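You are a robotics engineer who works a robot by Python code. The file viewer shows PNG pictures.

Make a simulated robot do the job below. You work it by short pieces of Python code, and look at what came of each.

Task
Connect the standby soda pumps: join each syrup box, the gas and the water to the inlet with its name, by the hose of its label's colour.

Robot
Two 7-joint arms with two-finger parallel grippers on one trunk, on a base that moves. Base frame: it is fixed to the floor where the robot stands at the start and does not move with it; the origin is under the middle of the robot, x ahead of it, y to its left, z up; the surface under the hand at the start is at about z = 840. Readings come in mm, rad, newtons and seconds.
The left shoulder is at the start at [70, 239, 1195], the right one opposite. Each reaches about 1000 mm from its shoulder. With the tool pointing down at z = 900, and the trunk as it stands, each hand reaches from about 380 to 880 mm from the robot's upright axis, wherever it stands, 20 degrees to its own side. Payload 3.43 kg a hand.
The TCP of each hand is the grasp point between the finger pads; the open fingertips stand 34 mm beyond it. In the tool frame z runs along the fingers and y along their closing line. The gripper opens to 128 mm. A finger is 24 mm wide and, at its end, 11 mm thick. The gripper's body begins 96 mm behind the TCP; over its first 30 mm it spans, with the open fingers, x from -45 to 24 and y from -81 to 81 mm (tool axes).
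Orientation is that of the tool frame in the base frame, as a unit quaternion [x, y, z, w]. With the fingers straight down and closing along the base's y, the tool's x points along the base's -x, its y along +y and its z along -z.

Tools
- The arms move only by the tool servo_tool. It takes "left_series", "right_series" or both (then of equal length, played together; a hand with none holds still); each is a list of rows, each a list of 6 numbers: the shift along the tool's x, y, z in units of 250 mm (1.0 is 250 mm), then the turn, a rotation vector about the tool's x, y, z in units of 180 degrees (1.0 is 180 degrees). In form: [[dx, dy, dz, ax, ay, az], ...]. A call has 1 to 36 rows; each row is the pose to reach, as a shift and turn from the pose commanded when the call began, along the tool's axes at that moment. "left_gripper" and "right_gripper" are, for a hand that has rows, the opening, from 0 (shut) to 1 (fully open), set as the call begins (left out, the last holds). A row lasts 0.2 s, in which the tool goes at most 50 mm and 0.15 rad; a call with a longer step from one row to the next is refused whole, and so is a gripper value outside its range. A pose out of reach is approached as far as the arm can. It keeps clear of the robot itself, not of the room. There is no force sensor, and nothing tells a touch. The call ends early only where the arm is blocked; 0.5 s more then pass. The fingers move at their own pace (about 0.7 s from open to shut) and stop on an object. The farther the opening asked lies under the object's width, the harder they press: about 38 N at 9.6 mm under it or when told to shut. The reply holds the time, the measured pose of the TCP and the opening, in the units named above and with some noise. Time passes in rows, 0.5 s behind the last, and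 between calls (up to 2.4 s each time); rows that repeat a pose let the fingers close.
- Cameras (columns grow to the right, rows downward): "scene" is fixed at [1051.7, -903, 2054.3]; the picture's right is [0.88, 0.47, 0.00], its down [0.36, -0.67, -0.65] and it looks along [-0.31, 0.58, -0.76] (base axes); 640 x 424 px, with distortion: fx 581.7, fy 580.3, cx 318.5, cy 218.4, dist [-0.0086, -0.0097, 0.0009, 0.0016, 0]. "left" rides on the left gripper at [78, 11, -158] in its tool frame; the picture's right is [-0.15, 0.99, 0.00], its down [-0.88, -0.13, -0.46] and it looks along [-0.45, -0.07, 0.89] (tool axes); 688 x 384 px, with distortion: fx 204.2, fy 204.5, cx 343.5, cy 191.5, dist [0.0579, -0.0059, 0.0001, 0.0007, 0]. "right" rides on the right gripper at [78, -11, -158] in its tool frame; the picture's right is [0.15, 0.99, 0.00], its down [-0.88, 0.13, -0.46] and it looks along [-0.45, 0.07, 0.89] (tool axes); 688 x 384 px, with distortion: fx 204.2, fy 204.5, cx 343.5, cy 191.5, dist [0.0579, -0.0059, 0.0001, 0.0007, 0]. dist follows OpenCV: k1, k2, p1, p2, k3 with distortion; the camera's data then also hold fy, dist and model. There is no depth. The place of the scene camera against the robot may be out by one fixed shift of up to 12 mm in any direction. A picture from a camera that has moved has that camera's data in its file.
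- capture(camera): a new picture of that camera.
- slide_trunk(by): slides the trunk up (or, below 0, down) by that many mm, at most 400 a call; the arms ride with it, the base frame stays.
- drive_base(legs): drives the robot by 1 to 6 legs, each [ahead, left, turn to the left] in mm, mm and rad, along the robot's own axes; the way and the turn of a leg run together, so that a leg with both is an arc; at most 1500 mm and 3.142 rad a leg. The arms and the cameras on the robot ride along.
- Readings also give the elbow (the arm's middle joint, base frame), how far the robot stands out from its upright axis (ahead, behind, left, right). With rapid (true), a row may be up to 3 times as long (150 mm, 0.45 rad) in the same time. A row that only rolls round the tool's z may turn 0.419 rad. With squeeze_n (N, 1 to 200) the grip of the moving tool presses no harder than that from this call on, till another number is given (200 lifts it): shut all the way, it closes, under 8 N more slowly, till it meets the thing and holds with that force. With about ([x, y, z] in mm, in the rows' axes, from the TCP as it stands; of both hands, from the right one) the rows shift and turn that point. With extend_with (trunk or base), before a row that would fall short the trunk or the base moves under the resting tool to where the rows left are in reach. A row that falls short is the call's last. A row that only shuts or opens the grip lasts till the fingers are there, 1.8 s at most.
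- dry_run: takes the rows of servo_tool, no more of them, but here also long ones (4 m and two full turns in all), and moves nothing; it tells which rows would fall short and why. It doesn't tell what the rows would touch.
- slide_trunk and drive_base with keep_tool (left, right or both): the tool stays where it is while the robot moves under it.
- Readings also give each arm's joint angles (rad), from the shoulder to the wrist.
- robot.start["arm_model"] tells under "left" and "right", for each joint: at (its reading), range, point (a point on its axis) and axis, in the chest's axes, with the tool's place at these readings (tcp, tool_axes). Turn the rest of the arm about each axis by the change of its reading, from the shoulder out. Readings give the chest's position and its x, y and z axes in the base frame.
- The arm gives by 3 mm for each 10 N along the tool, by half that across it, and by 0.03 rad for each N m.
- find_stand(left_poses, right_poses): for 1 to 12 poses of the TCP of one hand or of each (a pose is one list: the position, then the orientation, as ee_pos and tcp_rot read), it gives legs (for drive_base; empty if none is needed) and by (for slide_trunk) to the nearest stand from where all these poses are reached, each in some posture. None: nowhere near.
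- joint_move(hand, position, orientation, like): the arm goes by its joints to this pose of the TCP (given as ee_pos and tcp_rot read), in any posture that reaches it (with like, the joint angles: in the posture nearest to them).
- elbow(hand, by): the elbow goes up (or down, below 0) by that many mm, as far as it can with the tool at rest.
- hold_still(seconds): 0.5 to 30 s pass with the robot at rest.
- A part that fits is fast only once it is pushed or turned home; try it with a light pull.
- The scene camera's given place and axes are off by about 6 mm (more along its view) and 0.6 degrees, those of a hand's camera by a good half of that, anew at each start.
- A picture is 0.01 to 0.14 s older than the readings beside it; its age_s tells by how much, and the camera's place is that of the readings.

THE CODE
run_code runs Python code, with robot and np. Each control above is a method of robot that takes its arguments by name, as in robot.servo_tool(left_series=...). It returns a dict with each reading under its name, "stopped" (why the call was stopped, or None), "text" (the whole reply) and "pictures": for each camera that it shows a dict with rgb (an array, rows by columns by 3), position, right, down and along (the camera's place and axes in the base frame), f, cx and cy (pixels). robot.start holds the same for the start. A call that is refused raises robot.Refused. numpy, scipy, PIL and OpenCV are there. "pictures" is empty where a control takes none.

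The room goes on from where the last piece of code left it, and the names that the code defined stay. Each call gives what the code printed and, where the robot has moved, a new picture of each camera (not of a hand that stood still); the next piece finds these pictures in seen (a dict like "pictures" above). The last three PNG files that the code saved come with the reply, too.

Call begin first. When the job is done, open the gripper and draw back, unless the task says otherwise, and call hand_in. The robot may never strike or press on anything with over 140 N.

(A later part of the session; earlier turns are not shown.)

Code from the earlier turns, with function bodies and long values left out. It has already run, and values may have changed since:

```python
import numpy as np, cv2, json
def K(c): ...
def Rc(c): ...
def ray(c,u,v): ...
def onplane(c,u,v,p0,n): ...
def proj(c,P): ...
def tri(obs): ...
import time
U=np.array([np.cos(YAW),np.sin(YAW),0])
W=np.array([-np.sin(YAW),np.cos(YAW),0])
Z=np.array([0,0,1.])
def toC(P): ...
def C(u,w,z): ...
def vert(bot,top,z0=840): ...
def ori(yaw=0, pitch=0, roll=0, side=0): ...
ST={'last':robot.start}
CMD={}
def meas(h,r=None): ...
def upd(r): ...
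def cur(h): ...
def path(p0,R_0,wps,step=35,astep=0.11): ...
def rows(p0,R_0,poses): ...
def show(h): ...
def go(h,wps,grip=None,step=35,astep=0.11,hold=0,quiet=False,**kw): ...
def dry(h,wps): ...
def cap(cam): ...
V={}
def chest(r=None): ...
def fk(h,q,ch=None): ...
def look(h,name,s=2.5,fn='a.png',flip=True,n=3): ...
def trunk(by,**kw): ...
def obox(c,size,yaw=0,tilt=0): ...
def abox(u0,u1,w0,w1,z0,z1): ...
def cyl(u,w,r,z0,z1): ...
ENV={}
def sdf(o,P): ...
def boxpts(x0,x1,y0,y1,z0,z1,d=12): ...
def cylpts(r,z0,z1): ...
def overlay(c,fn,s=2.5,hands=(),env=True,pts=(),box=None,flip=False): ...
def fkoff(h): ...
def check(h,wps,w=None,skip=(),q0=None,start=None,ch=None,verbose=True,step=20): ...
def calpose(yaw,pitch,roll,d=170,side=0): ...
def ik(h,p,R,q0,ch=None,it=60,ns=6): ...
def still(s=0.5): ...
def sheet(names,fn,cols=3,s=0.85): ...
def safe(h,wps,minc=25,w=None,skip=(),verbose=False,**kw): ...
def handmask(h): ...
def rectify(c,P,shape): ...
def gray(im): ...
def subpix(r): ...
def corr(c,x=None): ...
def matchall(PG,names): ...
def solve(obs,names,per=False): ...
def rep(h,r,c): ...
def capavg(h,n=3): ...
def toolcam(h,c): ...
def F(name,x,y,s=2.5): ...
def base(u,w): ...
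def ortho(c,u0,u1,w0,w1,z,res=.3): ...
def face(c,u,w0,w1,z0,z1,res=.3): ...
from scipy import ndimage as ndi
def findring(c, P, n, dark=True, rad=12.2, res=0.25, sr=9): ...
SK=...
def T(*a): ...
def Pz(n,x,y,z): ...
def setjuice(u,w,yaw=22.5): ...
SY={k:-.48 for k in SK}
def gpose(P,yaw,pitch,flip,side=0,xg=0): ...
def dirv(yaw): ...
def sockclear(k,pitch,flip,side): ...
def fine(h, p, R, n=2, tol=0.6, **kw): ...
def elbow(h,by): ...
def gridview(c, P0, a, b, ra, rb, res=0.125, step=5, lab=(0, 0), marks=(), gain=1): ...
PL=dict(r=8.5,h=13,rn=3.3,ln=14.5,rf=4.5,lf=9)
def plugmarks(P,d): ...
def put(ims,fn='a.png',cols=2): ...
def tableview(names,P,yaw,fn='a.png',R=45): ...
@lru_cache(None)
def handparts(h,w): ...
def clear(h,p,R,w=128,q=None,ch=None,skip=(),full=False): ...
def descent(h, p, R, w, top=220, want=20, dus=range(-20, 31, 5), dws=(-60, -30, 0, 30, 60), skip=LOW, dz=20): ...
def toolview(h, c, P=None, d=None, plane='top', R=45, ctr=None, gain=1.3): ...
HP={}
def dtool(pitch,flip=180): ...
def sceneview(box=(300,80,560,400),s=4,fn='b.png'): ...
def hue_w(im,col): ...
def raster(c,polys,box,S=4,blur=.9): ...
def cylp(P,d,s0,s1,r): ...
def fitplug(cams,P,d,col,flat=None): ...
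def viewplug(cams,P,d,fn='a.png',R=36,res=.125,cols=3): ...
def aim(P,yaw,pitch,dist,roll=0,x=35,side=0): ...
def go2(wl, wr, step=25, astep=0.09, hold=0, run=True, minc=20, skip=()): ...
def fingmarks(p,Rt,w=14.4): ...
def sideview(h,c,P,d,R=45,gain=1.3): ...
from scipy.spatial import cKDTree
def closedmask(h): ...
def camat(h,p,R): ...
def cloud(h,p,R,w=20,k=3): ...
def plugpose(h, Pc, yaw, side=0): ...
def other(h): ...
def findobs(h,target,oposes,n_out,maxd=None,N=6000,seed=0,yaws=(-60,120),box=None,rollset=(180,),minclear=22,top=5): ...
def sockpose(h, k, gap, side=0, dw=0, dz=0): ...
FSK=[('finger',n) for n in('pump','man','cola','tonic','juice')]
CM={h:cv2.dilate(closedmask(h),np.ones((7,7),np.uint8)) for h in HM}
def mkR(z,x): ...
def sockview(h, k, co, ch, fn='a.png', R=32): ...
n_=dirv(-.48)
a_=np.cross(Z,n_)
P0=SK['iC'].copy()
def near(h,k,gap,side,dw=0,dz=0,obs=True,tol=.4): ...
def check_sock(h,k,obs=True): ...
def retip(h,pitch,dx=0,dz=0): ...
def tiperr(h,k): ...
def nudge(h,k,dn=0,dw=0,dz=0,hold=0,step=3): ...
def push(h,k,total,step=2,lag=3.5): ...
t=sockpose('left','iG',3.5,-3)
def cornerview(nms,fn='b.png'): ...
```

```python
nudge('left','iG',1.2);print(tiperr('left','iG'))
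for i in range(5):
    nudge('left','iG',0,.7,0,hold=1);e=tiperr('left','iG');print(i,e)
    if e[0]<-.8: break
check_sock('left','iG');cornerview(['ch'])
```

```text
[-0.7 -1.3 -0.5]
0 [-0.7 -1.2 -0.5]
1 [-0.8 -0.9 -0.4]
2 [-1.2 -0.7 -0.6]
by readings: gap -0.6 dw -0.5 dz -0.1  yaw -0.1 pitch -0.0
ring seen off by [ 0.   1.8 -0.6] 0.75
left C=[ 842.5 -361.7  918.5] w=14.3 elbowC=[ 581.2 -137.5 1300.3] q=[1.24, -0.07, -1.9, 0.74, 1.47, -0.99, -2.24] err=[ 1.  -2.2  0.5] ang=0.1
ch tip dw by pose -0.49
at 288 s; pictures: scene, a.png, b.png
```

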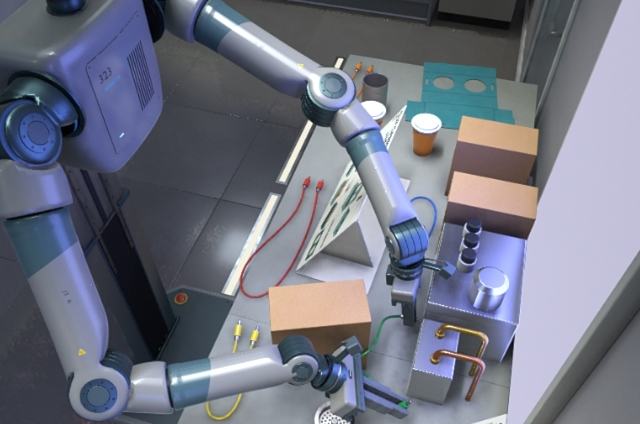

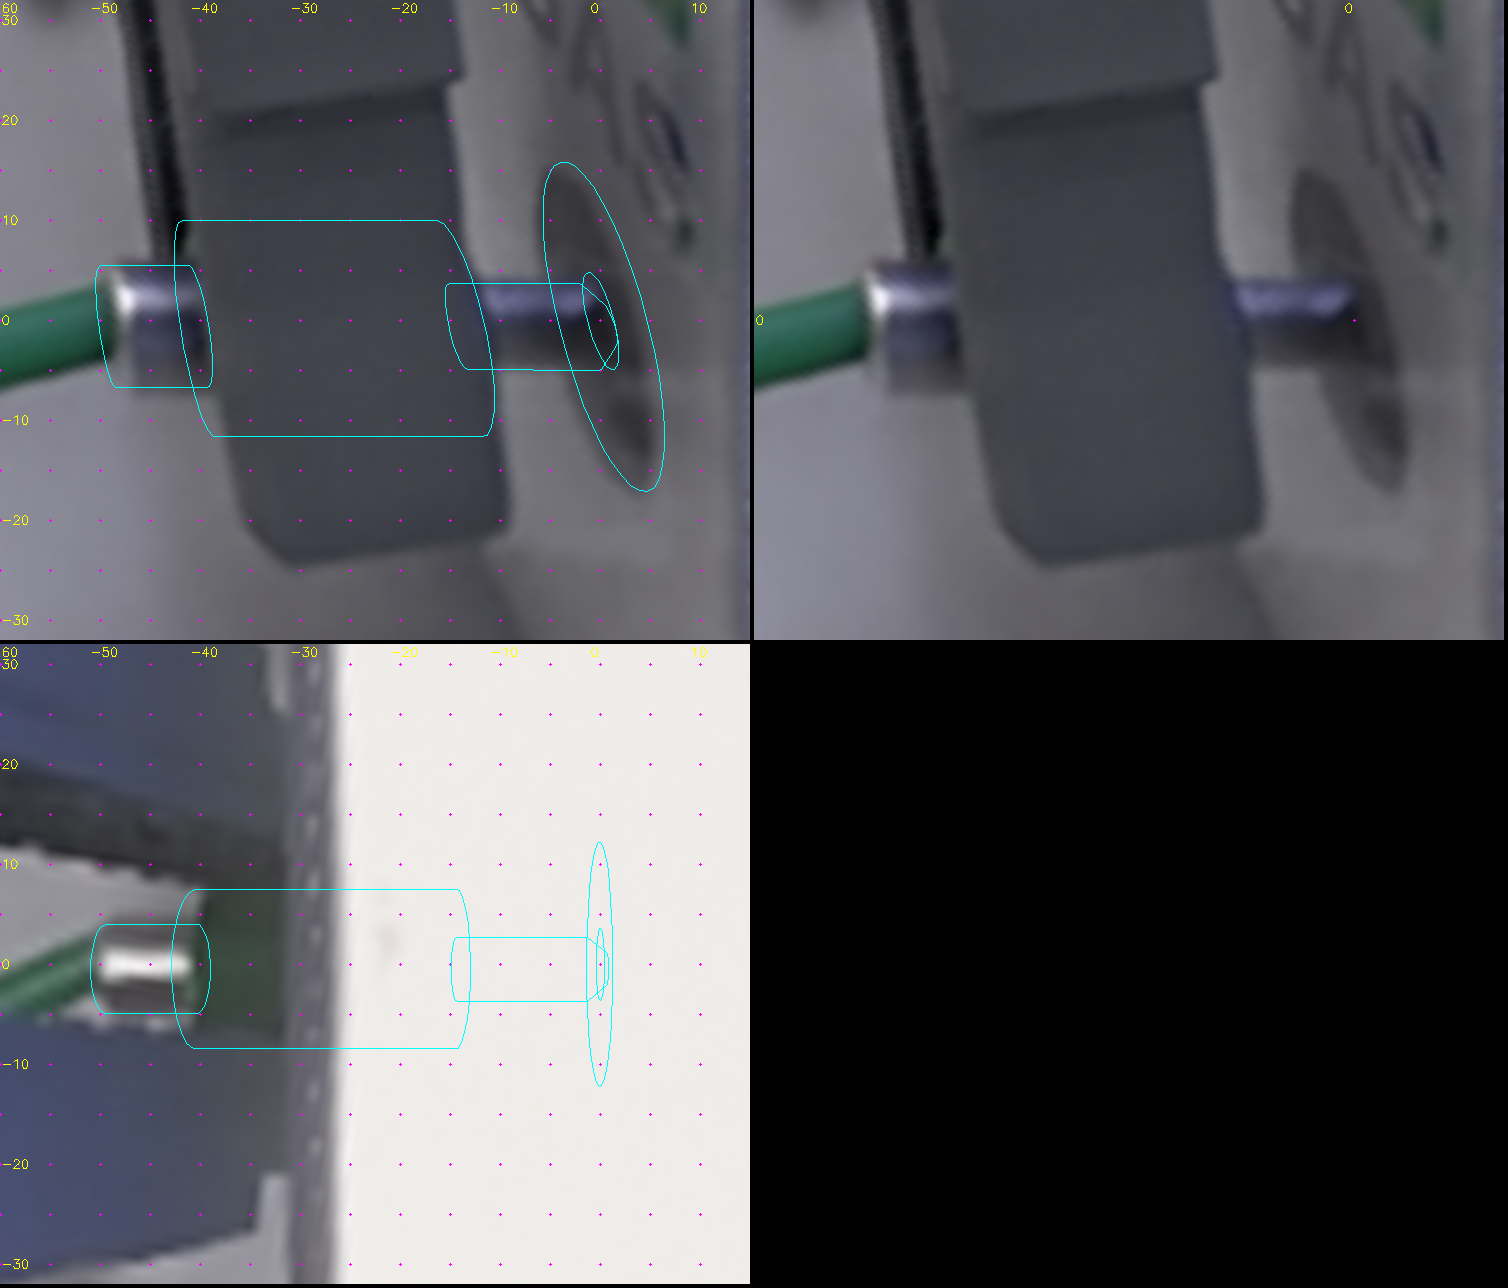

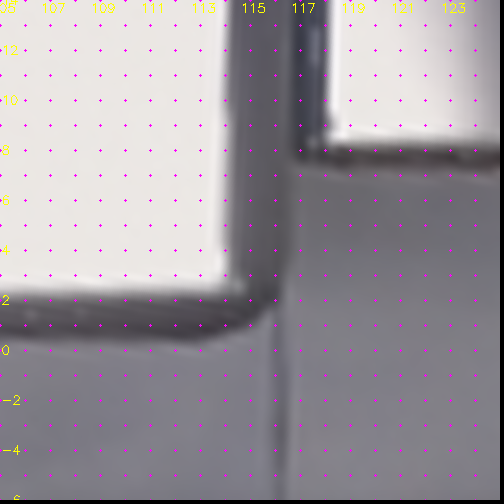

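```python
nudge('left','iG',0,-.4,0)
push('left','iG',16,step=2,lag=4)
check_sock('left','iG')
```

```text
cmd -2.7 gap,dw,dz [-1.8  0.5 -0.3] lag 0.9 14.3
cmd -4.7 gap,dw,dz [-3.5  1.8 -0.2] lag 1.1 14.3
cmd -6.7 gap,dw,dz [-3.8  0.6  0.3] lag 2.8 14.3
cmd -8.7 gap,dw,dz [-6.9  0.7  0.2] lag 1.8 14.3
cmd -10.7 gap,dw,dz [-7.5 -0.9 -0.8] lag 3.1 14.3
cmd -12.7 gap,dw,dz [-8.7  0.8 -1.1] lag 4.0 14.3
by readings: gap -8.3 dw 0.3 dz -1.6  yaw -0.1 pitch -0.6
ring seen off by [ 0.   0.7 -1.7] 0.57
left C=[ 850.3 -360.2  918.3] w=14.3 elbowC=[ 579.3 -148.2 1295.2] q=[1.23, -0.1, -1.87, 0.65, 1.49, -1.0, -2.32] err=[-3.2 -0.2  0.3] ang=0.6
at 292 s; pictures: scene, left, a.png
```

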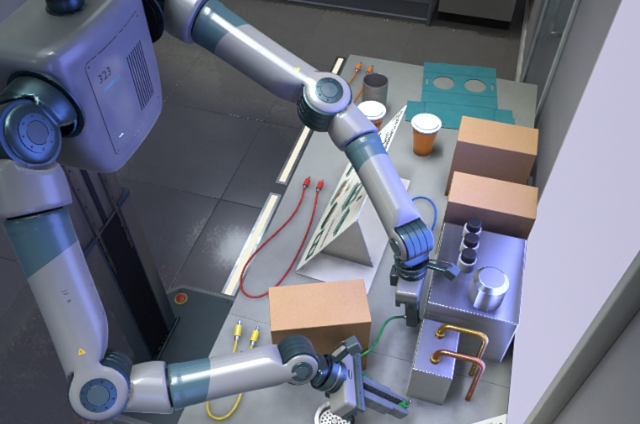

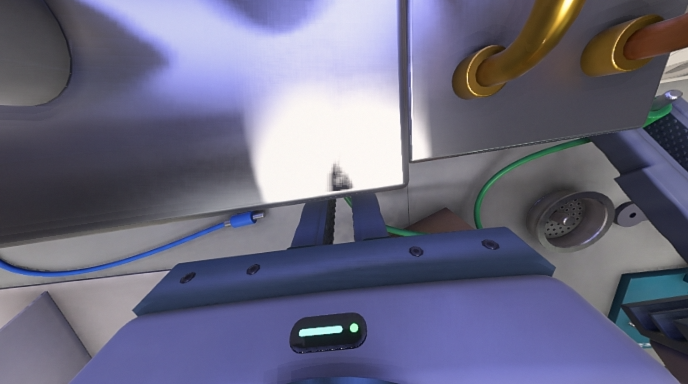

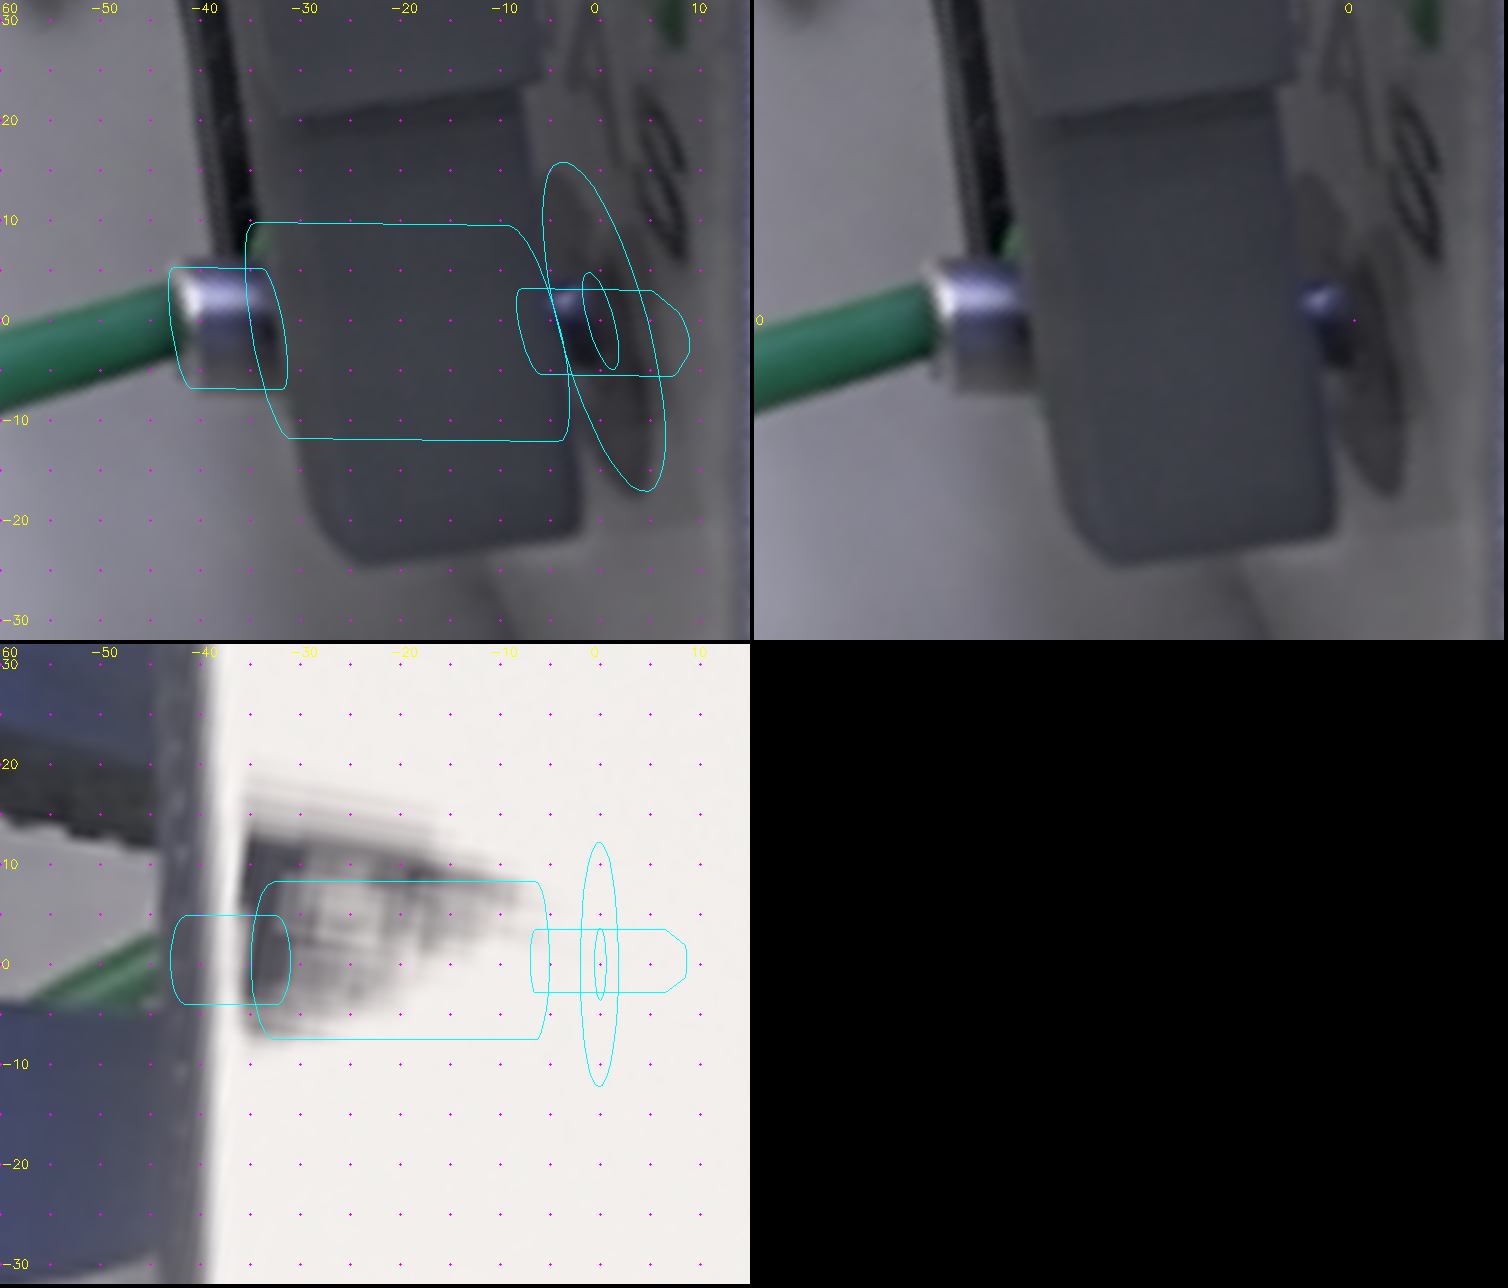

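```python
push('left','iG',9,step=1.5,lag=3)
check_sock('left','iG')
```

```text
cmd -10.2 gap,dw,dz [-9.4 -0.7 -2. ] lag 0.8 14.3
cmd -11.7 gap,dw,dz [-11.    0.7  -1.7] lag 0.7 14.3
cmd -13.2 gap,dw,dz [-12.2  -0.3  -0.8] lag 1.0 14.3
cmd -14.7 gap,dw,dz [-13.1  -0.3  -1.4] lag 1.6 14.3
cmd -16.2 gap,dw,dz [-13.2  -0.3  -1.3] lag 3.0 14.3
cmd -17.7 gap,dw,dz [-13.2  -0.2  -1.4] lag 4.5 14.3
by readings: gap -12.9 dw -0.4 dz -0.9  yaw -0.1 pitch -0.9
ring seen off by [ 0.   1.  -2.9] 0.47
left C=[ 855.  -361.3  918.2] w=14.3 elbowC=[ 571.1 -168.8 1293.4] q=[1.21, -0.14, -1.85, 0.55, 1.52, -1.02, -2.39] err=[-7.5 -1.2  0.2] ang=1.0
at 295 s; pictures: scene, left, a.png
```

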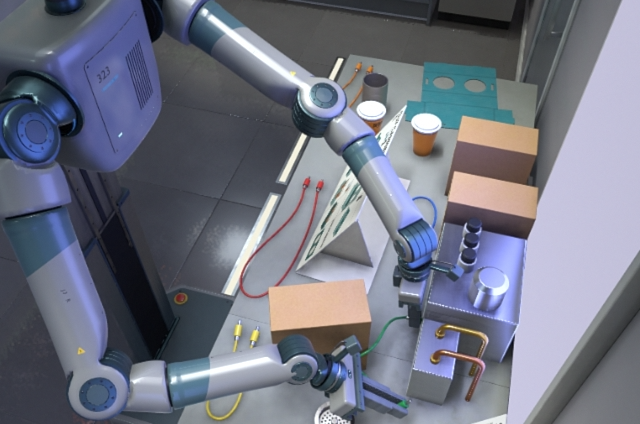

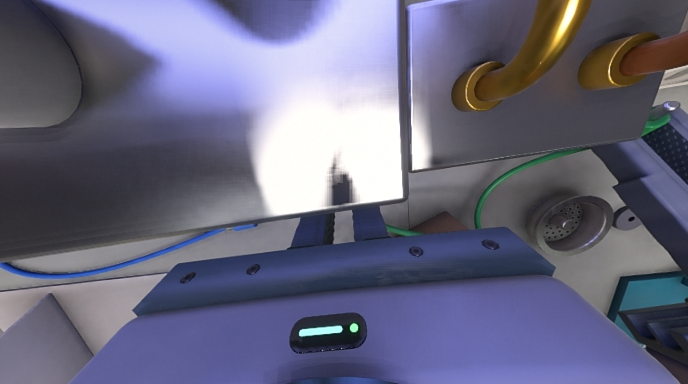

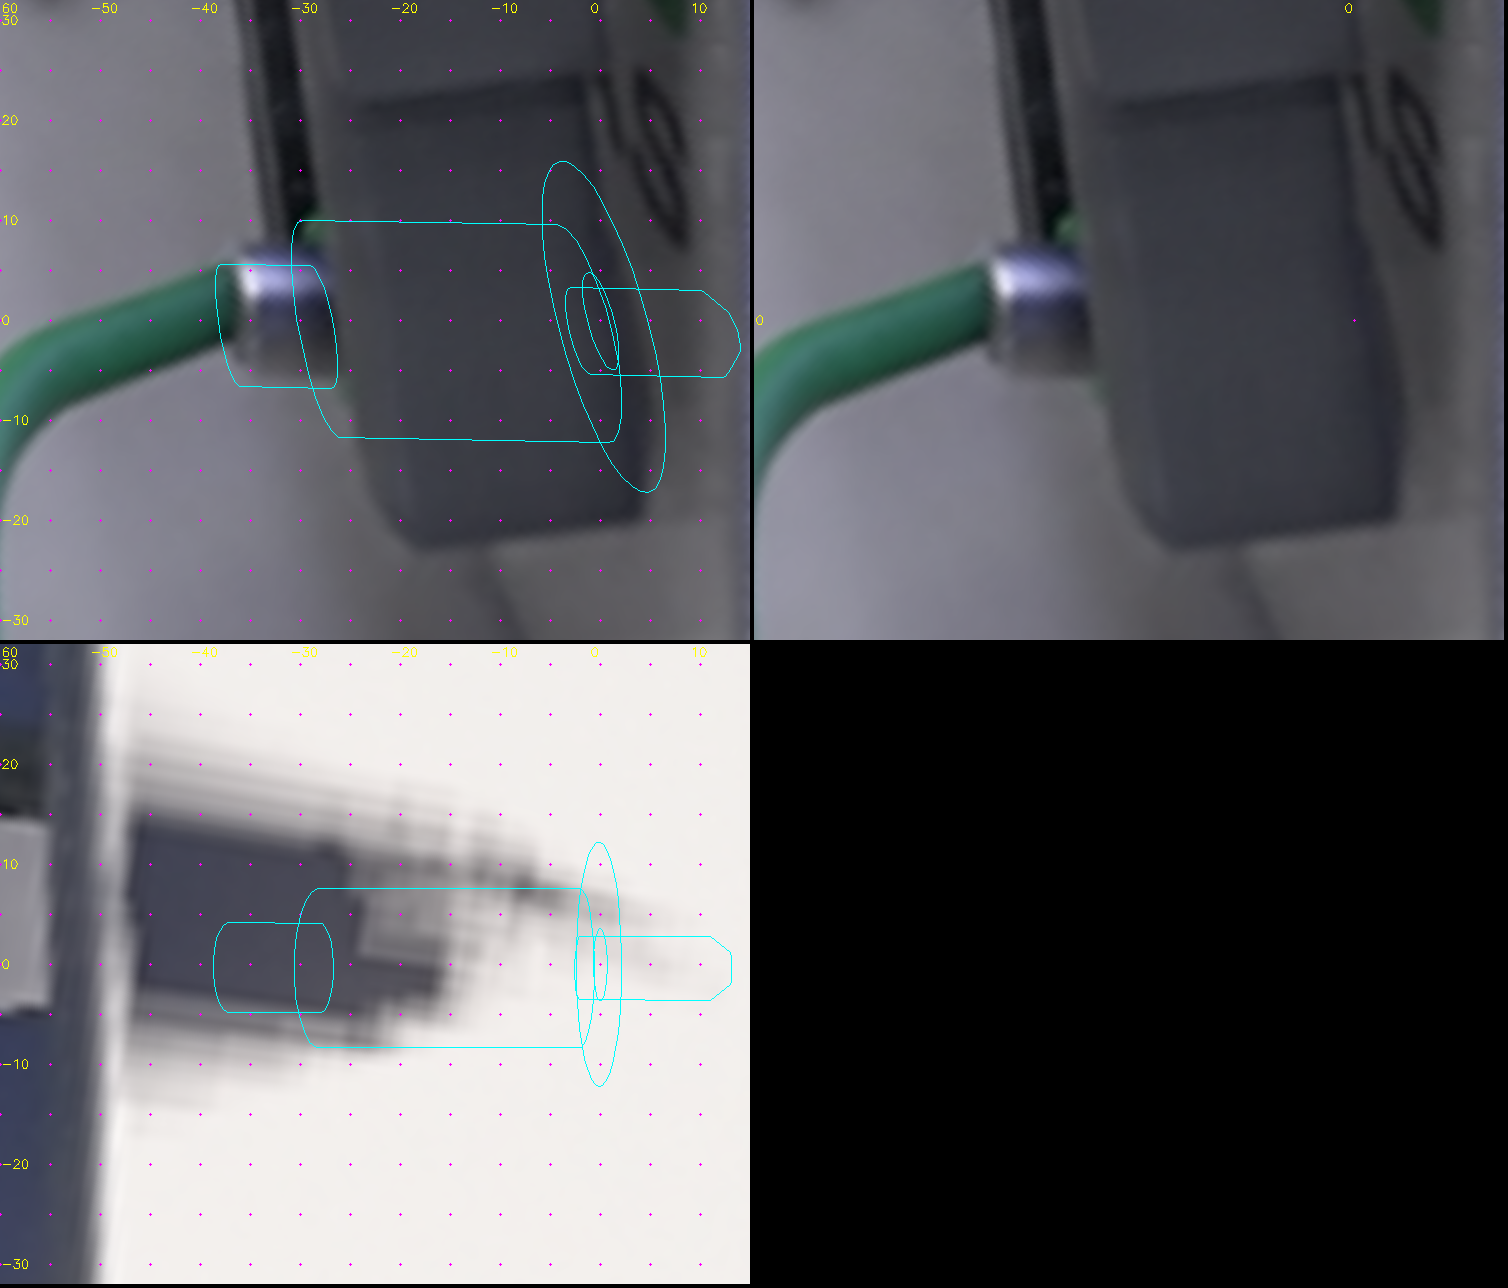

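```python
def lagn(h,k): return float((CMD[h][0]-meas(h)[0])@dirv(SY[k]))
print(lagn('left','iG'))
nudge('left','iG',-7,hold=1);print(tiperr('left','iG'),lagn('left','iG'));look('right','p0',fn=None)
for i in range(3):
    nudge('left','iG',-1.1,hold=1);print(tiperr('left','iG'),lagn('left','iG'));look('right',f'p{i+1}',fn=None)
def strip(nms,k,fn='a.png',cols=2,R=20):
    n=dirv(SY[k]);put([gridview(V[x],SK[k],n,Z,(-55,12),(-R,R),gain=1.6,res=.1) for x in nms],fn,cols)
strip(['p0','p1','p2','p3'],'iG')
```

```text
7.533387793147805
[-13.2  -0.3  -1.3] 0.8279555869813088
[-13.1  -0.2  -1.2] -0.19279896837908622
[-13.1  -0.1  -1.3] -1.292798968379119
[-13.2  -0.1  -1.1] -2.27566588379638
at 297 s; pictures: scene, a.png
```

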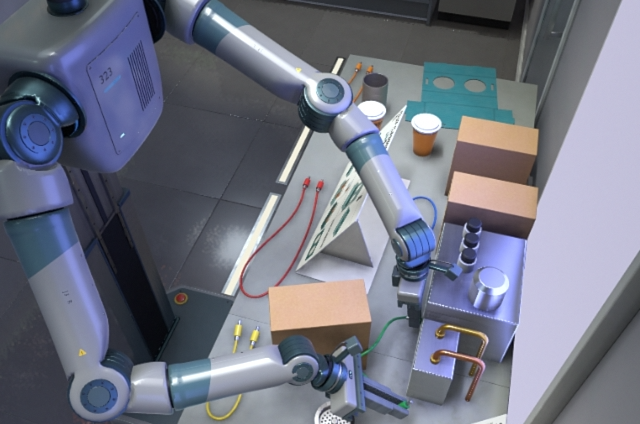

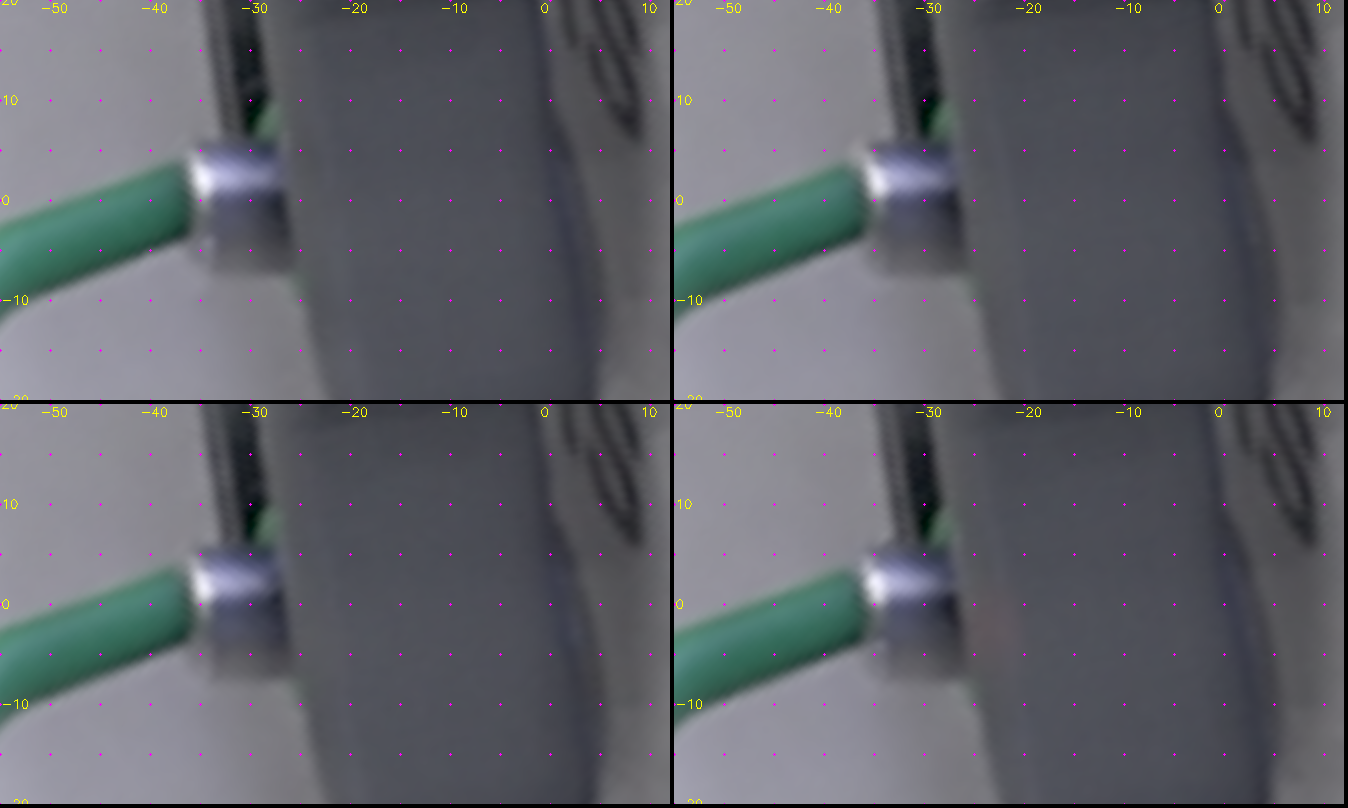

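```python
def release(h,k,up=60,opening=26,back=12):
    go(h,cur(h),grip=opening/128,hold=2,quiet=True)
    nudge(h,k,-3);p,R=cur(h);n=dirv(SY[k])
    go(h,[(p-30*R[:,2]-2*n,R),(p-up*R[:,2]-back*n,R)],step=12)
nudge('left','iG',2.8,hold=1)
release('left','iG');still()
def seated(k,cams,fn='a.png'):
    n=dirv(SY[k]);ims=[]
    for c in cams:
        v=SK[k]-c['position'];v-=n*(v@n);v/=np.linalg.norm(v);b=np.cross(v,n);b*=np.sign(b[2]+1e-3*b@W)
        print('view off the face by %.0f deg'%np.degrees(np.arcsin((SK[k]-c['position'])@n/np.linalg.norm(SK[k]-c['position']))))
        ims+=[gridview(c,SK[k],n,b,(-50,15),(-20,20),gain=1.6,res=.1,marks=plugmarks(SK[k]-13*n,n)[::2]),gridview(c,SK[k],n,b,(-50,15),(-20,20),gain=1.6,res=.1,step=100)]
    put(ims,fn)
seated('iG',[look('right','s1',fn=None),look('left','s2',fn=None)])
```

```text
left C=[ 831.  -355.9  977.7] w=26.7 elbowC=[ 599.3  -94.  1343.5] q=[1.36, 0.02, -1.92, 1.01, 1.46, -1.04, -2.08] err=[-0.4  0.8  0.4] ang=0.4
view off the face by 20 deg
view off the face by -2 deg
at 302 s; pictures: scene, left, a.png
```

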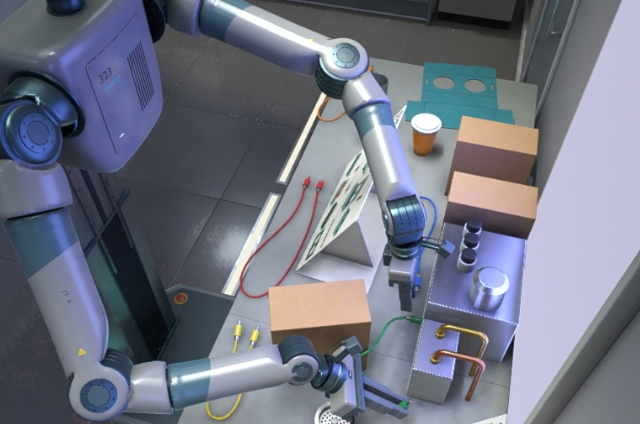

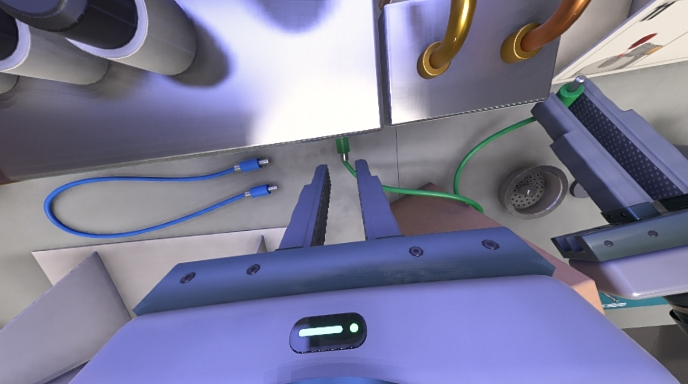

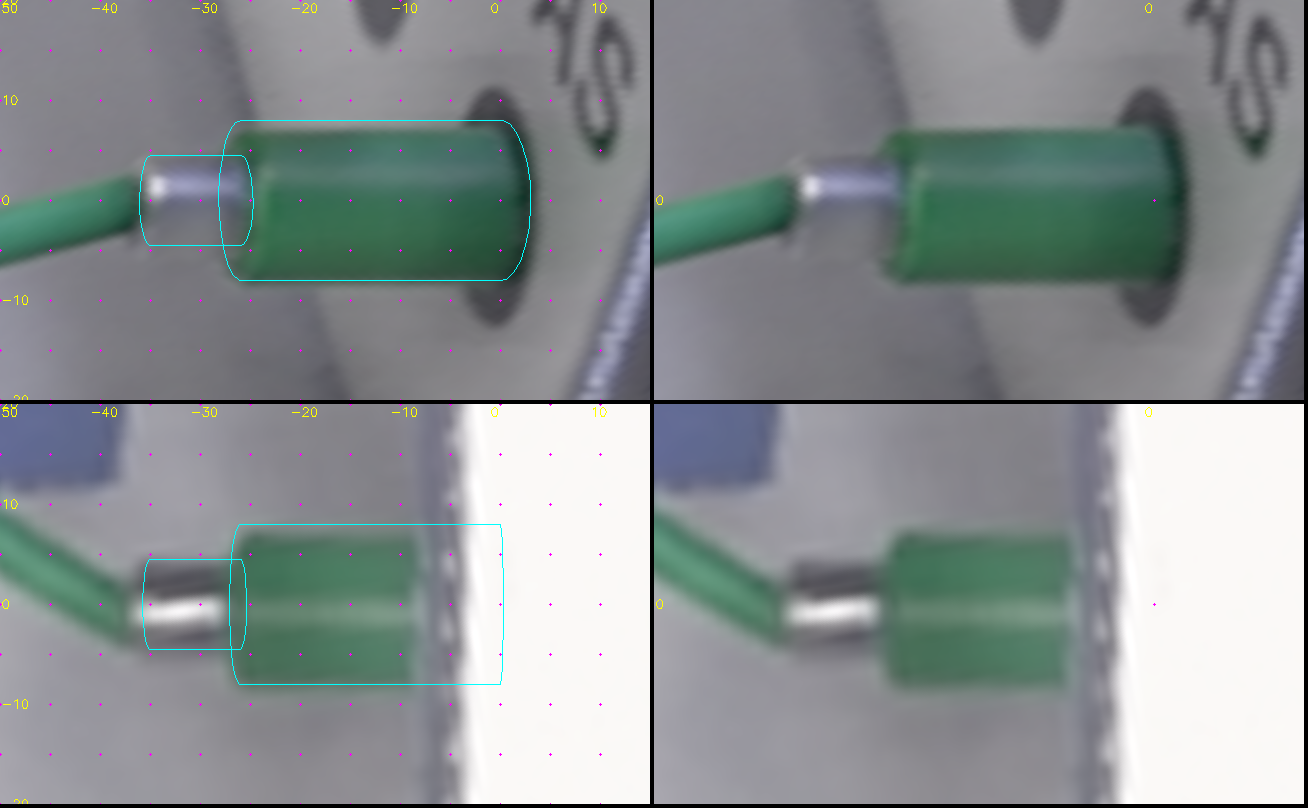

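```python
PL.update(ln=14.3,rn=3.3)
def addplug(k): 
    P=toC(SK[k]-18*dirv(SY[k]));ENV['plug_'+k]=obox(P,(36,16,16),SY[k])
addplug('iG')
def findobs(h,k,oposes,N=30000,seed=0,side_sign=1,minclear=20,top=5,yaws=(-180,180),maxd=None,wleak=.5,grip=20,elev=None,dist=(230,420),pitch=(-30,70)):
    rng=np.random.default_rng(seed);target=SK[k];n_out=-dirv(SY[k]);a=np.cross(Z,-n_out)
    tree=cKDTree(np.concatenate([cloud(other(h),*o) for o in oposes]));t0=cKDTree(cloud(other(h),*oposes[0],k=1))
    res=[];tc=camat(h,np.zeros(3),np.eye(3));pxs=[]
    while len(pxs)<400:
        px=(rng.uniform(110,580),rng.uniform(25,230))
        if CM[h][int(px[1]),int(px[0])]: pxs.append((px,ray(tc,*px)[1]))
    for i in range(N):
        R=ori(rng.uniform(*yaws),rng.uniform(*pitch),180,rng.uniform(-60,60))
        if R[2,2]>-.25: continue
        px,d=pxs[rng.integers(400)];d=R@d;inc=-(d@n_out)
        if not(.2<inc<.62) or -(d@a)*side_sign<0 or d[2]>-.15: continue
        if elev and not elev[0]<np.degrees(np.arctan2(-d[2],abs(d@a)))<elev[1]: continue
        D=rng.uniform(*dist);o=target-d*D;p=o-R@tc['position']
        if maxd and np.linalg.norm(p+29*R[:,2]-target)>maxd: continue
        cl=clear(h,p,R,grip)
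        if cl[0]<minclear: continue
        line=np.linspace(o,target+2*n_out,70)
        if min(sdf(e,line[:-4]).min() for e in ENV.values())<5: continue
        if t0.query(line)[0].min()<9: continue
        gap=tree.query(cloud(h,p,R))[0].min()
        if gap<40: continue
        c=camat(h,p,R);sz=1/np.linalg.norm(np.diff(proj(c,[target,target+Z]),axis=0));leak=abs(d[2]/(d@a))
        res.append((sz+wleak*leak,p,R,cl,gap,px,inc,leak))
    res.sort(key=lambda x:x[0]);out=[];print(len(res),'candidates')
    for s,p,R,cl,gap,px,inc,leak in res[:80]:
        w_,e,q=check(h,[(np.r_[p[:2],1280],R),(p,R)],verbose=False,step=50,skip=SKIPPLUG())
        if e>.01 or w_[0]<minclear-8: continue
        print(len(out),round(s,2),toC(p),'z',np.round(toC(R[:,2]),2).tolist(),'x',np.round(toC(R[:,0]),2).tolist(),'cam',toC(camat(h,p,R)['position']),'way',w_,round(gap),np.round(px),'inc',round(inc,2),'leak',round(leak,2),np.round(q,1).tolist());out.append((p,R))
        if len(out)>=top: break
    return out
def SKIPPLUG(): return [('finger',n) for n in ENV if n.startswith('plug_')]
CMD.clear()
safe('left',[(C(820,-320,1100),meas('left')[1]),(C(810,-200,1220),ori(10,10,180))],minc=12,skip=SKIPPLUG())
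t0=time.time();O=findobs('left','gas',[sockpose('right','gas',3,16),sockpose('right','gas',3,16,dz=100)],N=60000,yaws=(-70,160));print(time.time()-t0)
```

```text
left C=[ 809.5 -199.  1220.2] w=26.7 elbowC=[ 577.8   71.  1520.1] q=[1.78, 0.42, -1.88, 1.55, 1.6, -1.3, -1.85] err=[-0.5  1.   0.2] ang=0.3
38 candidates
0 1.7 [ 722.2 -346.7  985.3] z [-0.49, -0.38, -0.79] x [0.01, 0.9, -0.44] cam [ 811.4 -219.2 1072.6] way (20.7, 'finger', 'juice') 63 [540. 179.] inc 0.22 leak 0.85 [1.3, 0.1, -1.9, 0.8, 2.2, -1.3, -1.2]
1 2.13 [ 796.1 -307.4  948. ] z [0.03, -0.34, -0.94] x [0.05, 0.94, -0.33] cam [ 806.8 -181.  1073.5] way (27.8, 'body', 'pump') 90 [405. 209.] inc 0.22 leak 0.72 [1.3, 0.2, -1.9, 1.2, 1.7, -0.8, -0.8]
2 2.14 [ 725.5 -347.8 1091.8] z [-0.61, -0.62, -0.5] x [-0.61, 0.77, -0.21] cam [ 781.2 -187.5 1147.1] way (24.5, 'finger', 'juice') 85 [532. 222.] inc 0.26 leak 1.04 [1.3, 0.2, -1.7, 0.8, 2.5, -1.5, -0.6]
3 2.44 [ 763.2 -304.4 1069.8] z [-0.46, -0.71, -0.53] x [-0.76, 0.63, -0.18] cam [ 783.6 -138.3 1131.7] way (48.7, 'finger', 'sign') 96 [446. 210.] inc 0.24 leak 0.82 [1.3, 0.3, -1.7, 0.8, 2.5, -1.4, -0.5]
4 2.46 [ 809.9 -307.1 1082.8] z [-0.18, -0.86, -0.48] x [-0.93, 0.31, -0.21] cam [ 770.5 -140.7 1133.6] way (48.2, 'cam', 'sign') 70 [422. 160.] inc 0.27 leak 0.83 [1.2, 0.4, -1.6, 0.9, 2.5, -1.1, -0.3]
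13.6647310256958
at 305 s; pictures: scene, left
```

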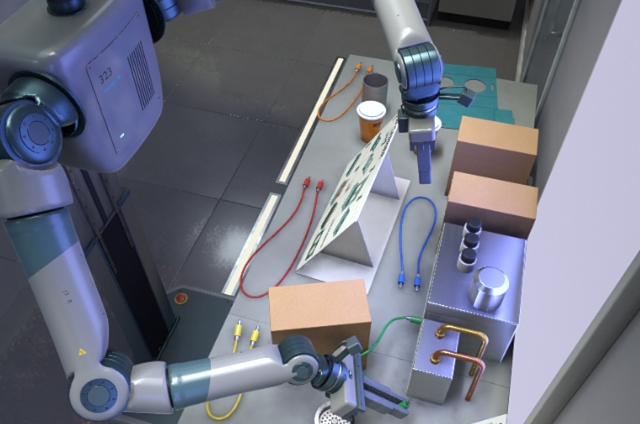

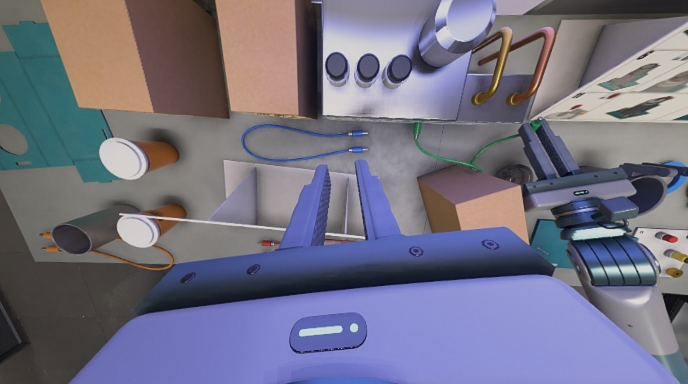

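```python
CMD_={h:ndi.distance_transform_edt(CM[h]>0)-ndi.distance_transform_edt(CM[h]==0) for h in CM}
def optobs(h,k,oposes,side_sign=1,starts=14,iters=500,seed=0,minclear=22,wleak=.6,maxd=None,yaws=(-70,230),grip=20,zmin=880,top=5,incmin=.27,gapmin=45,dmin=0):
    rng=np.random.default_rng(seed);target=SK[k];n_out=-dirv(SY[k]);a=np.cross(Z,-n_out)
    tree=cKDTree(np.concatenate([cloud(other(h),*o) for o in oposes]));t0=cKDTree(cloud(other(h),*oposes[0],k=1))
    tc=camat(h,np.zeros(3),np.eye(3));envs=list(ENV.values())
    def ev(x,info=False):
        o=target+x[0]*n_out+x[1]*a+x[2]*Z;R=ori(x[3],x[4],180,x[5]);p=o-R@tc['position']
        c=dict(tc);c['position']=o;c['right'],c['down'],c['along']=(R@Rc(tc)).T
        d=target-o;D=np.linalg.norm(d);d/=D;al=d@c['along']
        if al<.45: return 100-50*al
        q=proj(c,[target,target+Z,target+40*n_out]);pen=0
        for px in(q[0],q[2]):
            ux,uy=np.clip(px[0],0,687),np.clip(px[1],0,383);pen+=max(0,3-CMD_[h][int(uy),int(ux)])*.05+(abs(px[0]-np.clip(ux,90,600))+abs(px[1]-uy))*.05
        inc=-(d@n_out);leak=abs(d[2])/max(.05,-(d@a)*side_sign);pen+=max(0,incmin-inc)*30+max(0,inc-.65)*30
        pen+=max(0,yaws[0]-x[3],x[3]-yaws[1])*.1+max(0,R[2,2]+.35)*10+max(0,zmin-(p+34*R[:,2])[2])*.1
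        if maxd: dd=np.linalg.norm(p+29*R[:,2]-target);pen+=max(0,dd-maxd,dmin-dd)*.05
        cl=clear(h,p,R,grip);pen+=max(0,minclear-cl[0])*.15
        line=np.linspace(o,target+2*n_out,50);pen+=max(0,5-min(sdf(e,line[:-3]).min() for e in envs))*.2+max(0,9-t0.query(line)[0].min())*.2
        gap=tree.query(cloud(h,p,R,k=6))[0].min();pen+=max(0,gapmin-gap)*.1
        sz=1/np.linalg.norm(q[1]-q[0])
        if info: return p,R,cl,gap,q[0],inc,leak,sz,pen
        return sz+wleak*leak+pen
    res=[]
    for s in range(starts):
        xs=[np.array([rng.uniform(70,140),side_sign*rng.uniform(170,300),rng.uniform(120,260),rng.uniform(*yaws),rng.uniform(-30,50),rng.uniform(-40,40)]) for _ in range(25)]
        f,x=min(((ev(x),x) for x in xs),key=lambda t:t[0]);sig=1.
        for it in range(iters):
            y=x+sig*rng.normal(size=6)*[12,18,18,10,7,7];fy=ev(y)
            if fy<f: f,x=fy,y;sig=min(1.5,sig*1.3)
            else: sig=max(.12,sig*.97)
        res.append((f,x))
    res.sort(key=lambda t:t[0]);out=[]
    for f,x in res:
        p,R,cl,gap,px,inc,leak,sz,pen=ev(x,True)
        if pen>.3: continue
        p0,R_0=cur(h);y0=np.degrees(np.arctan2(R_0[:,0]@W,R_0[:,0]@U));y0=(y0-yaws[0]+25)%360+yaws[0]-25
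        hi=np.r_[p[:2],max(1230,p[2])];way=[(.5*(p0+hi)+20*Z,ori((y0+x[3])/2,10,180)),(hi,R),(p,R)]
        w_,e,q=check(h,way,verbose=False,step=40,skip=SKIPPLUG(),w=grip)
        print(len(out),'f %.2f sz %.2f leak %.2f inc %.2f'%(f,sz,leak,inc),toC(p),'ypS',x[3:].round(),'cam',toC(p+R@tc['position']),'way',w_,'ik %.2f'%e,round(gap),np.round(px),np.round(q,1).tolist());out.append(way)
        if len(out)>=top: break
    return out
t0=time.time();O=optobs('left','gas',[sockpose('right','gas',3,16),sockpose('right','gas',3,16,dz=60)],top=9);print(time.time()-t0)
```

```text
0 f 1.20 sz 0.68 leak 0.88 inc 0.37 [ 761.9 -192.5  919.5] ypS [185.  22.  -5.] cam [ 748.9 -197.  1097.4] way (22.1, 'body', 'pump') ik 0.00 143 [ 95. 312.] [1.3, 0.1, -2.1, 0.7, 2.0, -1.3, 0.6]
1 f 1.26 sz 0.75 leak 0.85 inc 0.36 [ 772.9 -173.3  930.3] ypS [182.  18.  -5.] cam [ 748.1 -177.1 1107. ] way (22.0, 'cam', 'sign') ik 0.00 159 [101. 303.] [1.3, 0.2, -2.1, 0.8, 2.0, -1.3, 0.6]
2 f 1.31 sz 0.72 leak 0.98 inc 0.36 [ 820.6 -185.7  941. ] ypS [224.   4.   4.] cam [ 758.1 -214.3 1105.7] way (24.3, 'body', 'tonic') ik 0.00 165 [92. 55.] [1.4, 0.3, -2.2, 1.1, 1.9, -0.9, 1.5]
3 f 1.43 sz 0.85 leak 0.97 inc 0.35 [ 782.  -180.4  948.1] ypS [195.  15.  -5.] cam [ 751.6 -193.4 1123.5] way (23.5, 'body', 'pump') ik 0.00 153 [ 94. 237.] [1.4, 0.2, -2.1, 0.9, 2.0, -1.2, 0.9]
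4 f 1.43 sz 0.98 leak 0.76 inc 0.31 [ 703.7 -356.2 1045.7] ypS [ 88. -39.  63.] cam [ 780.2 -196.9 1070.1] way (22.5, 'finger', 'juice') ik 0.00 72 [596. 272.] [1.1, -0.0, -1.6, 0.4, 2.5, -1.8, -0.9]
5 f 1.45 sz 0.94 leak 0.85 inc 0.34 [ 820.6 -173.2  942.6] ypS [185.   5.  -3.] cam [ 755.9 -176.1 1108.9] way (23.2, 'body', 'pump') ik 0.00 159 [111. 232.] [1.4, 0.2, -2.1, 0.9, 1.8, -1.1, 0.8]
6 f 1.48 sz 0.89 leak 0.98 inc 0.30 [ 805.8 -178.3  953.1] ypS [191.  13.  -6.] cam [ 769.6 -192.1 1127.3] way (22.7, 'body', 'pump') ik 0.00 152 [ 98. 226.] [1.4, 0.1, -2.1, 0.8, 2.0, -1.3, 0.8]
7 f 1.55 sz 0.91 leak 1.07 inc 0.37 [ 736.1 -250.3  931.8] ypS [224.  36.  -4.] cam [ 758.6 -229.5 1107.6] way (4.0, 'finger', 'sign') ik 0.00 129 [121. 194.] [1.3, 0.2, -2.1, 0.7, 2.4, -1.3, 1.1]
8 f 1.55 sz 0.91 leak 1.06 inc 0.30 [ 794.  -176.2  967.9] ypS [202.  15.  -6.] cam [ 766.5 -196.  1143. ] way (22.5, 'body', 'tonic') ik 0.00 162 [ 90. 190.] [1.4, 0.2, -2.1, 0.8, 2.0, -1.3, 1.0]
21.107298851013184
at 305 s; pictures: none, as the robot has not moved
```

```python
CMD.clear()
wr=[(C(835,-590,985),ori(10,25,180,10)),sockpose('right','gas',14,22,dw=-70,dz=60),sockpose('right','gas',10,16,dw=0,dz=50)]
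if safe('right',wr,minc=7,step=12,astep=.07,verbose=True,skip=SKIPPLUG()):
    still();SCb=sceneview((320,230,500,400),6);look('left','t1',flip=False)
```

```text
[ 835. -590.  985.] (36.2, 'body', 'juice') ikerr 0.000 [0.68, 0.62, -0.72, 1.48, -2.28, 1.22, 0.38]
   [ 829.  -514.5  976.2] (23.0, 'finger', 'man') ikerr 0.000 [0.83, 0.42, -0.72, 1.13, -2.03, 1.48, 0.4]
   [ 833.6 -441.8  967.1] (9.4, 'body', 'juice') ikerr 0.000 [0.88, 0.29, -0.81, 1.1, -2.16, 1.49, 0.53]
right C=[ 832.2 -440.2  966.9] w=14.4 elbowC=[ 523.2 -658.7 1199. ] q=[0.87, 0.3, -0.83, 1.12, -2.15, 1.48, 0.54] err=[-1.4  1.6 -0.2] ang=0.1
at 311 s; pictures: scene, right, b.png, a.png
```

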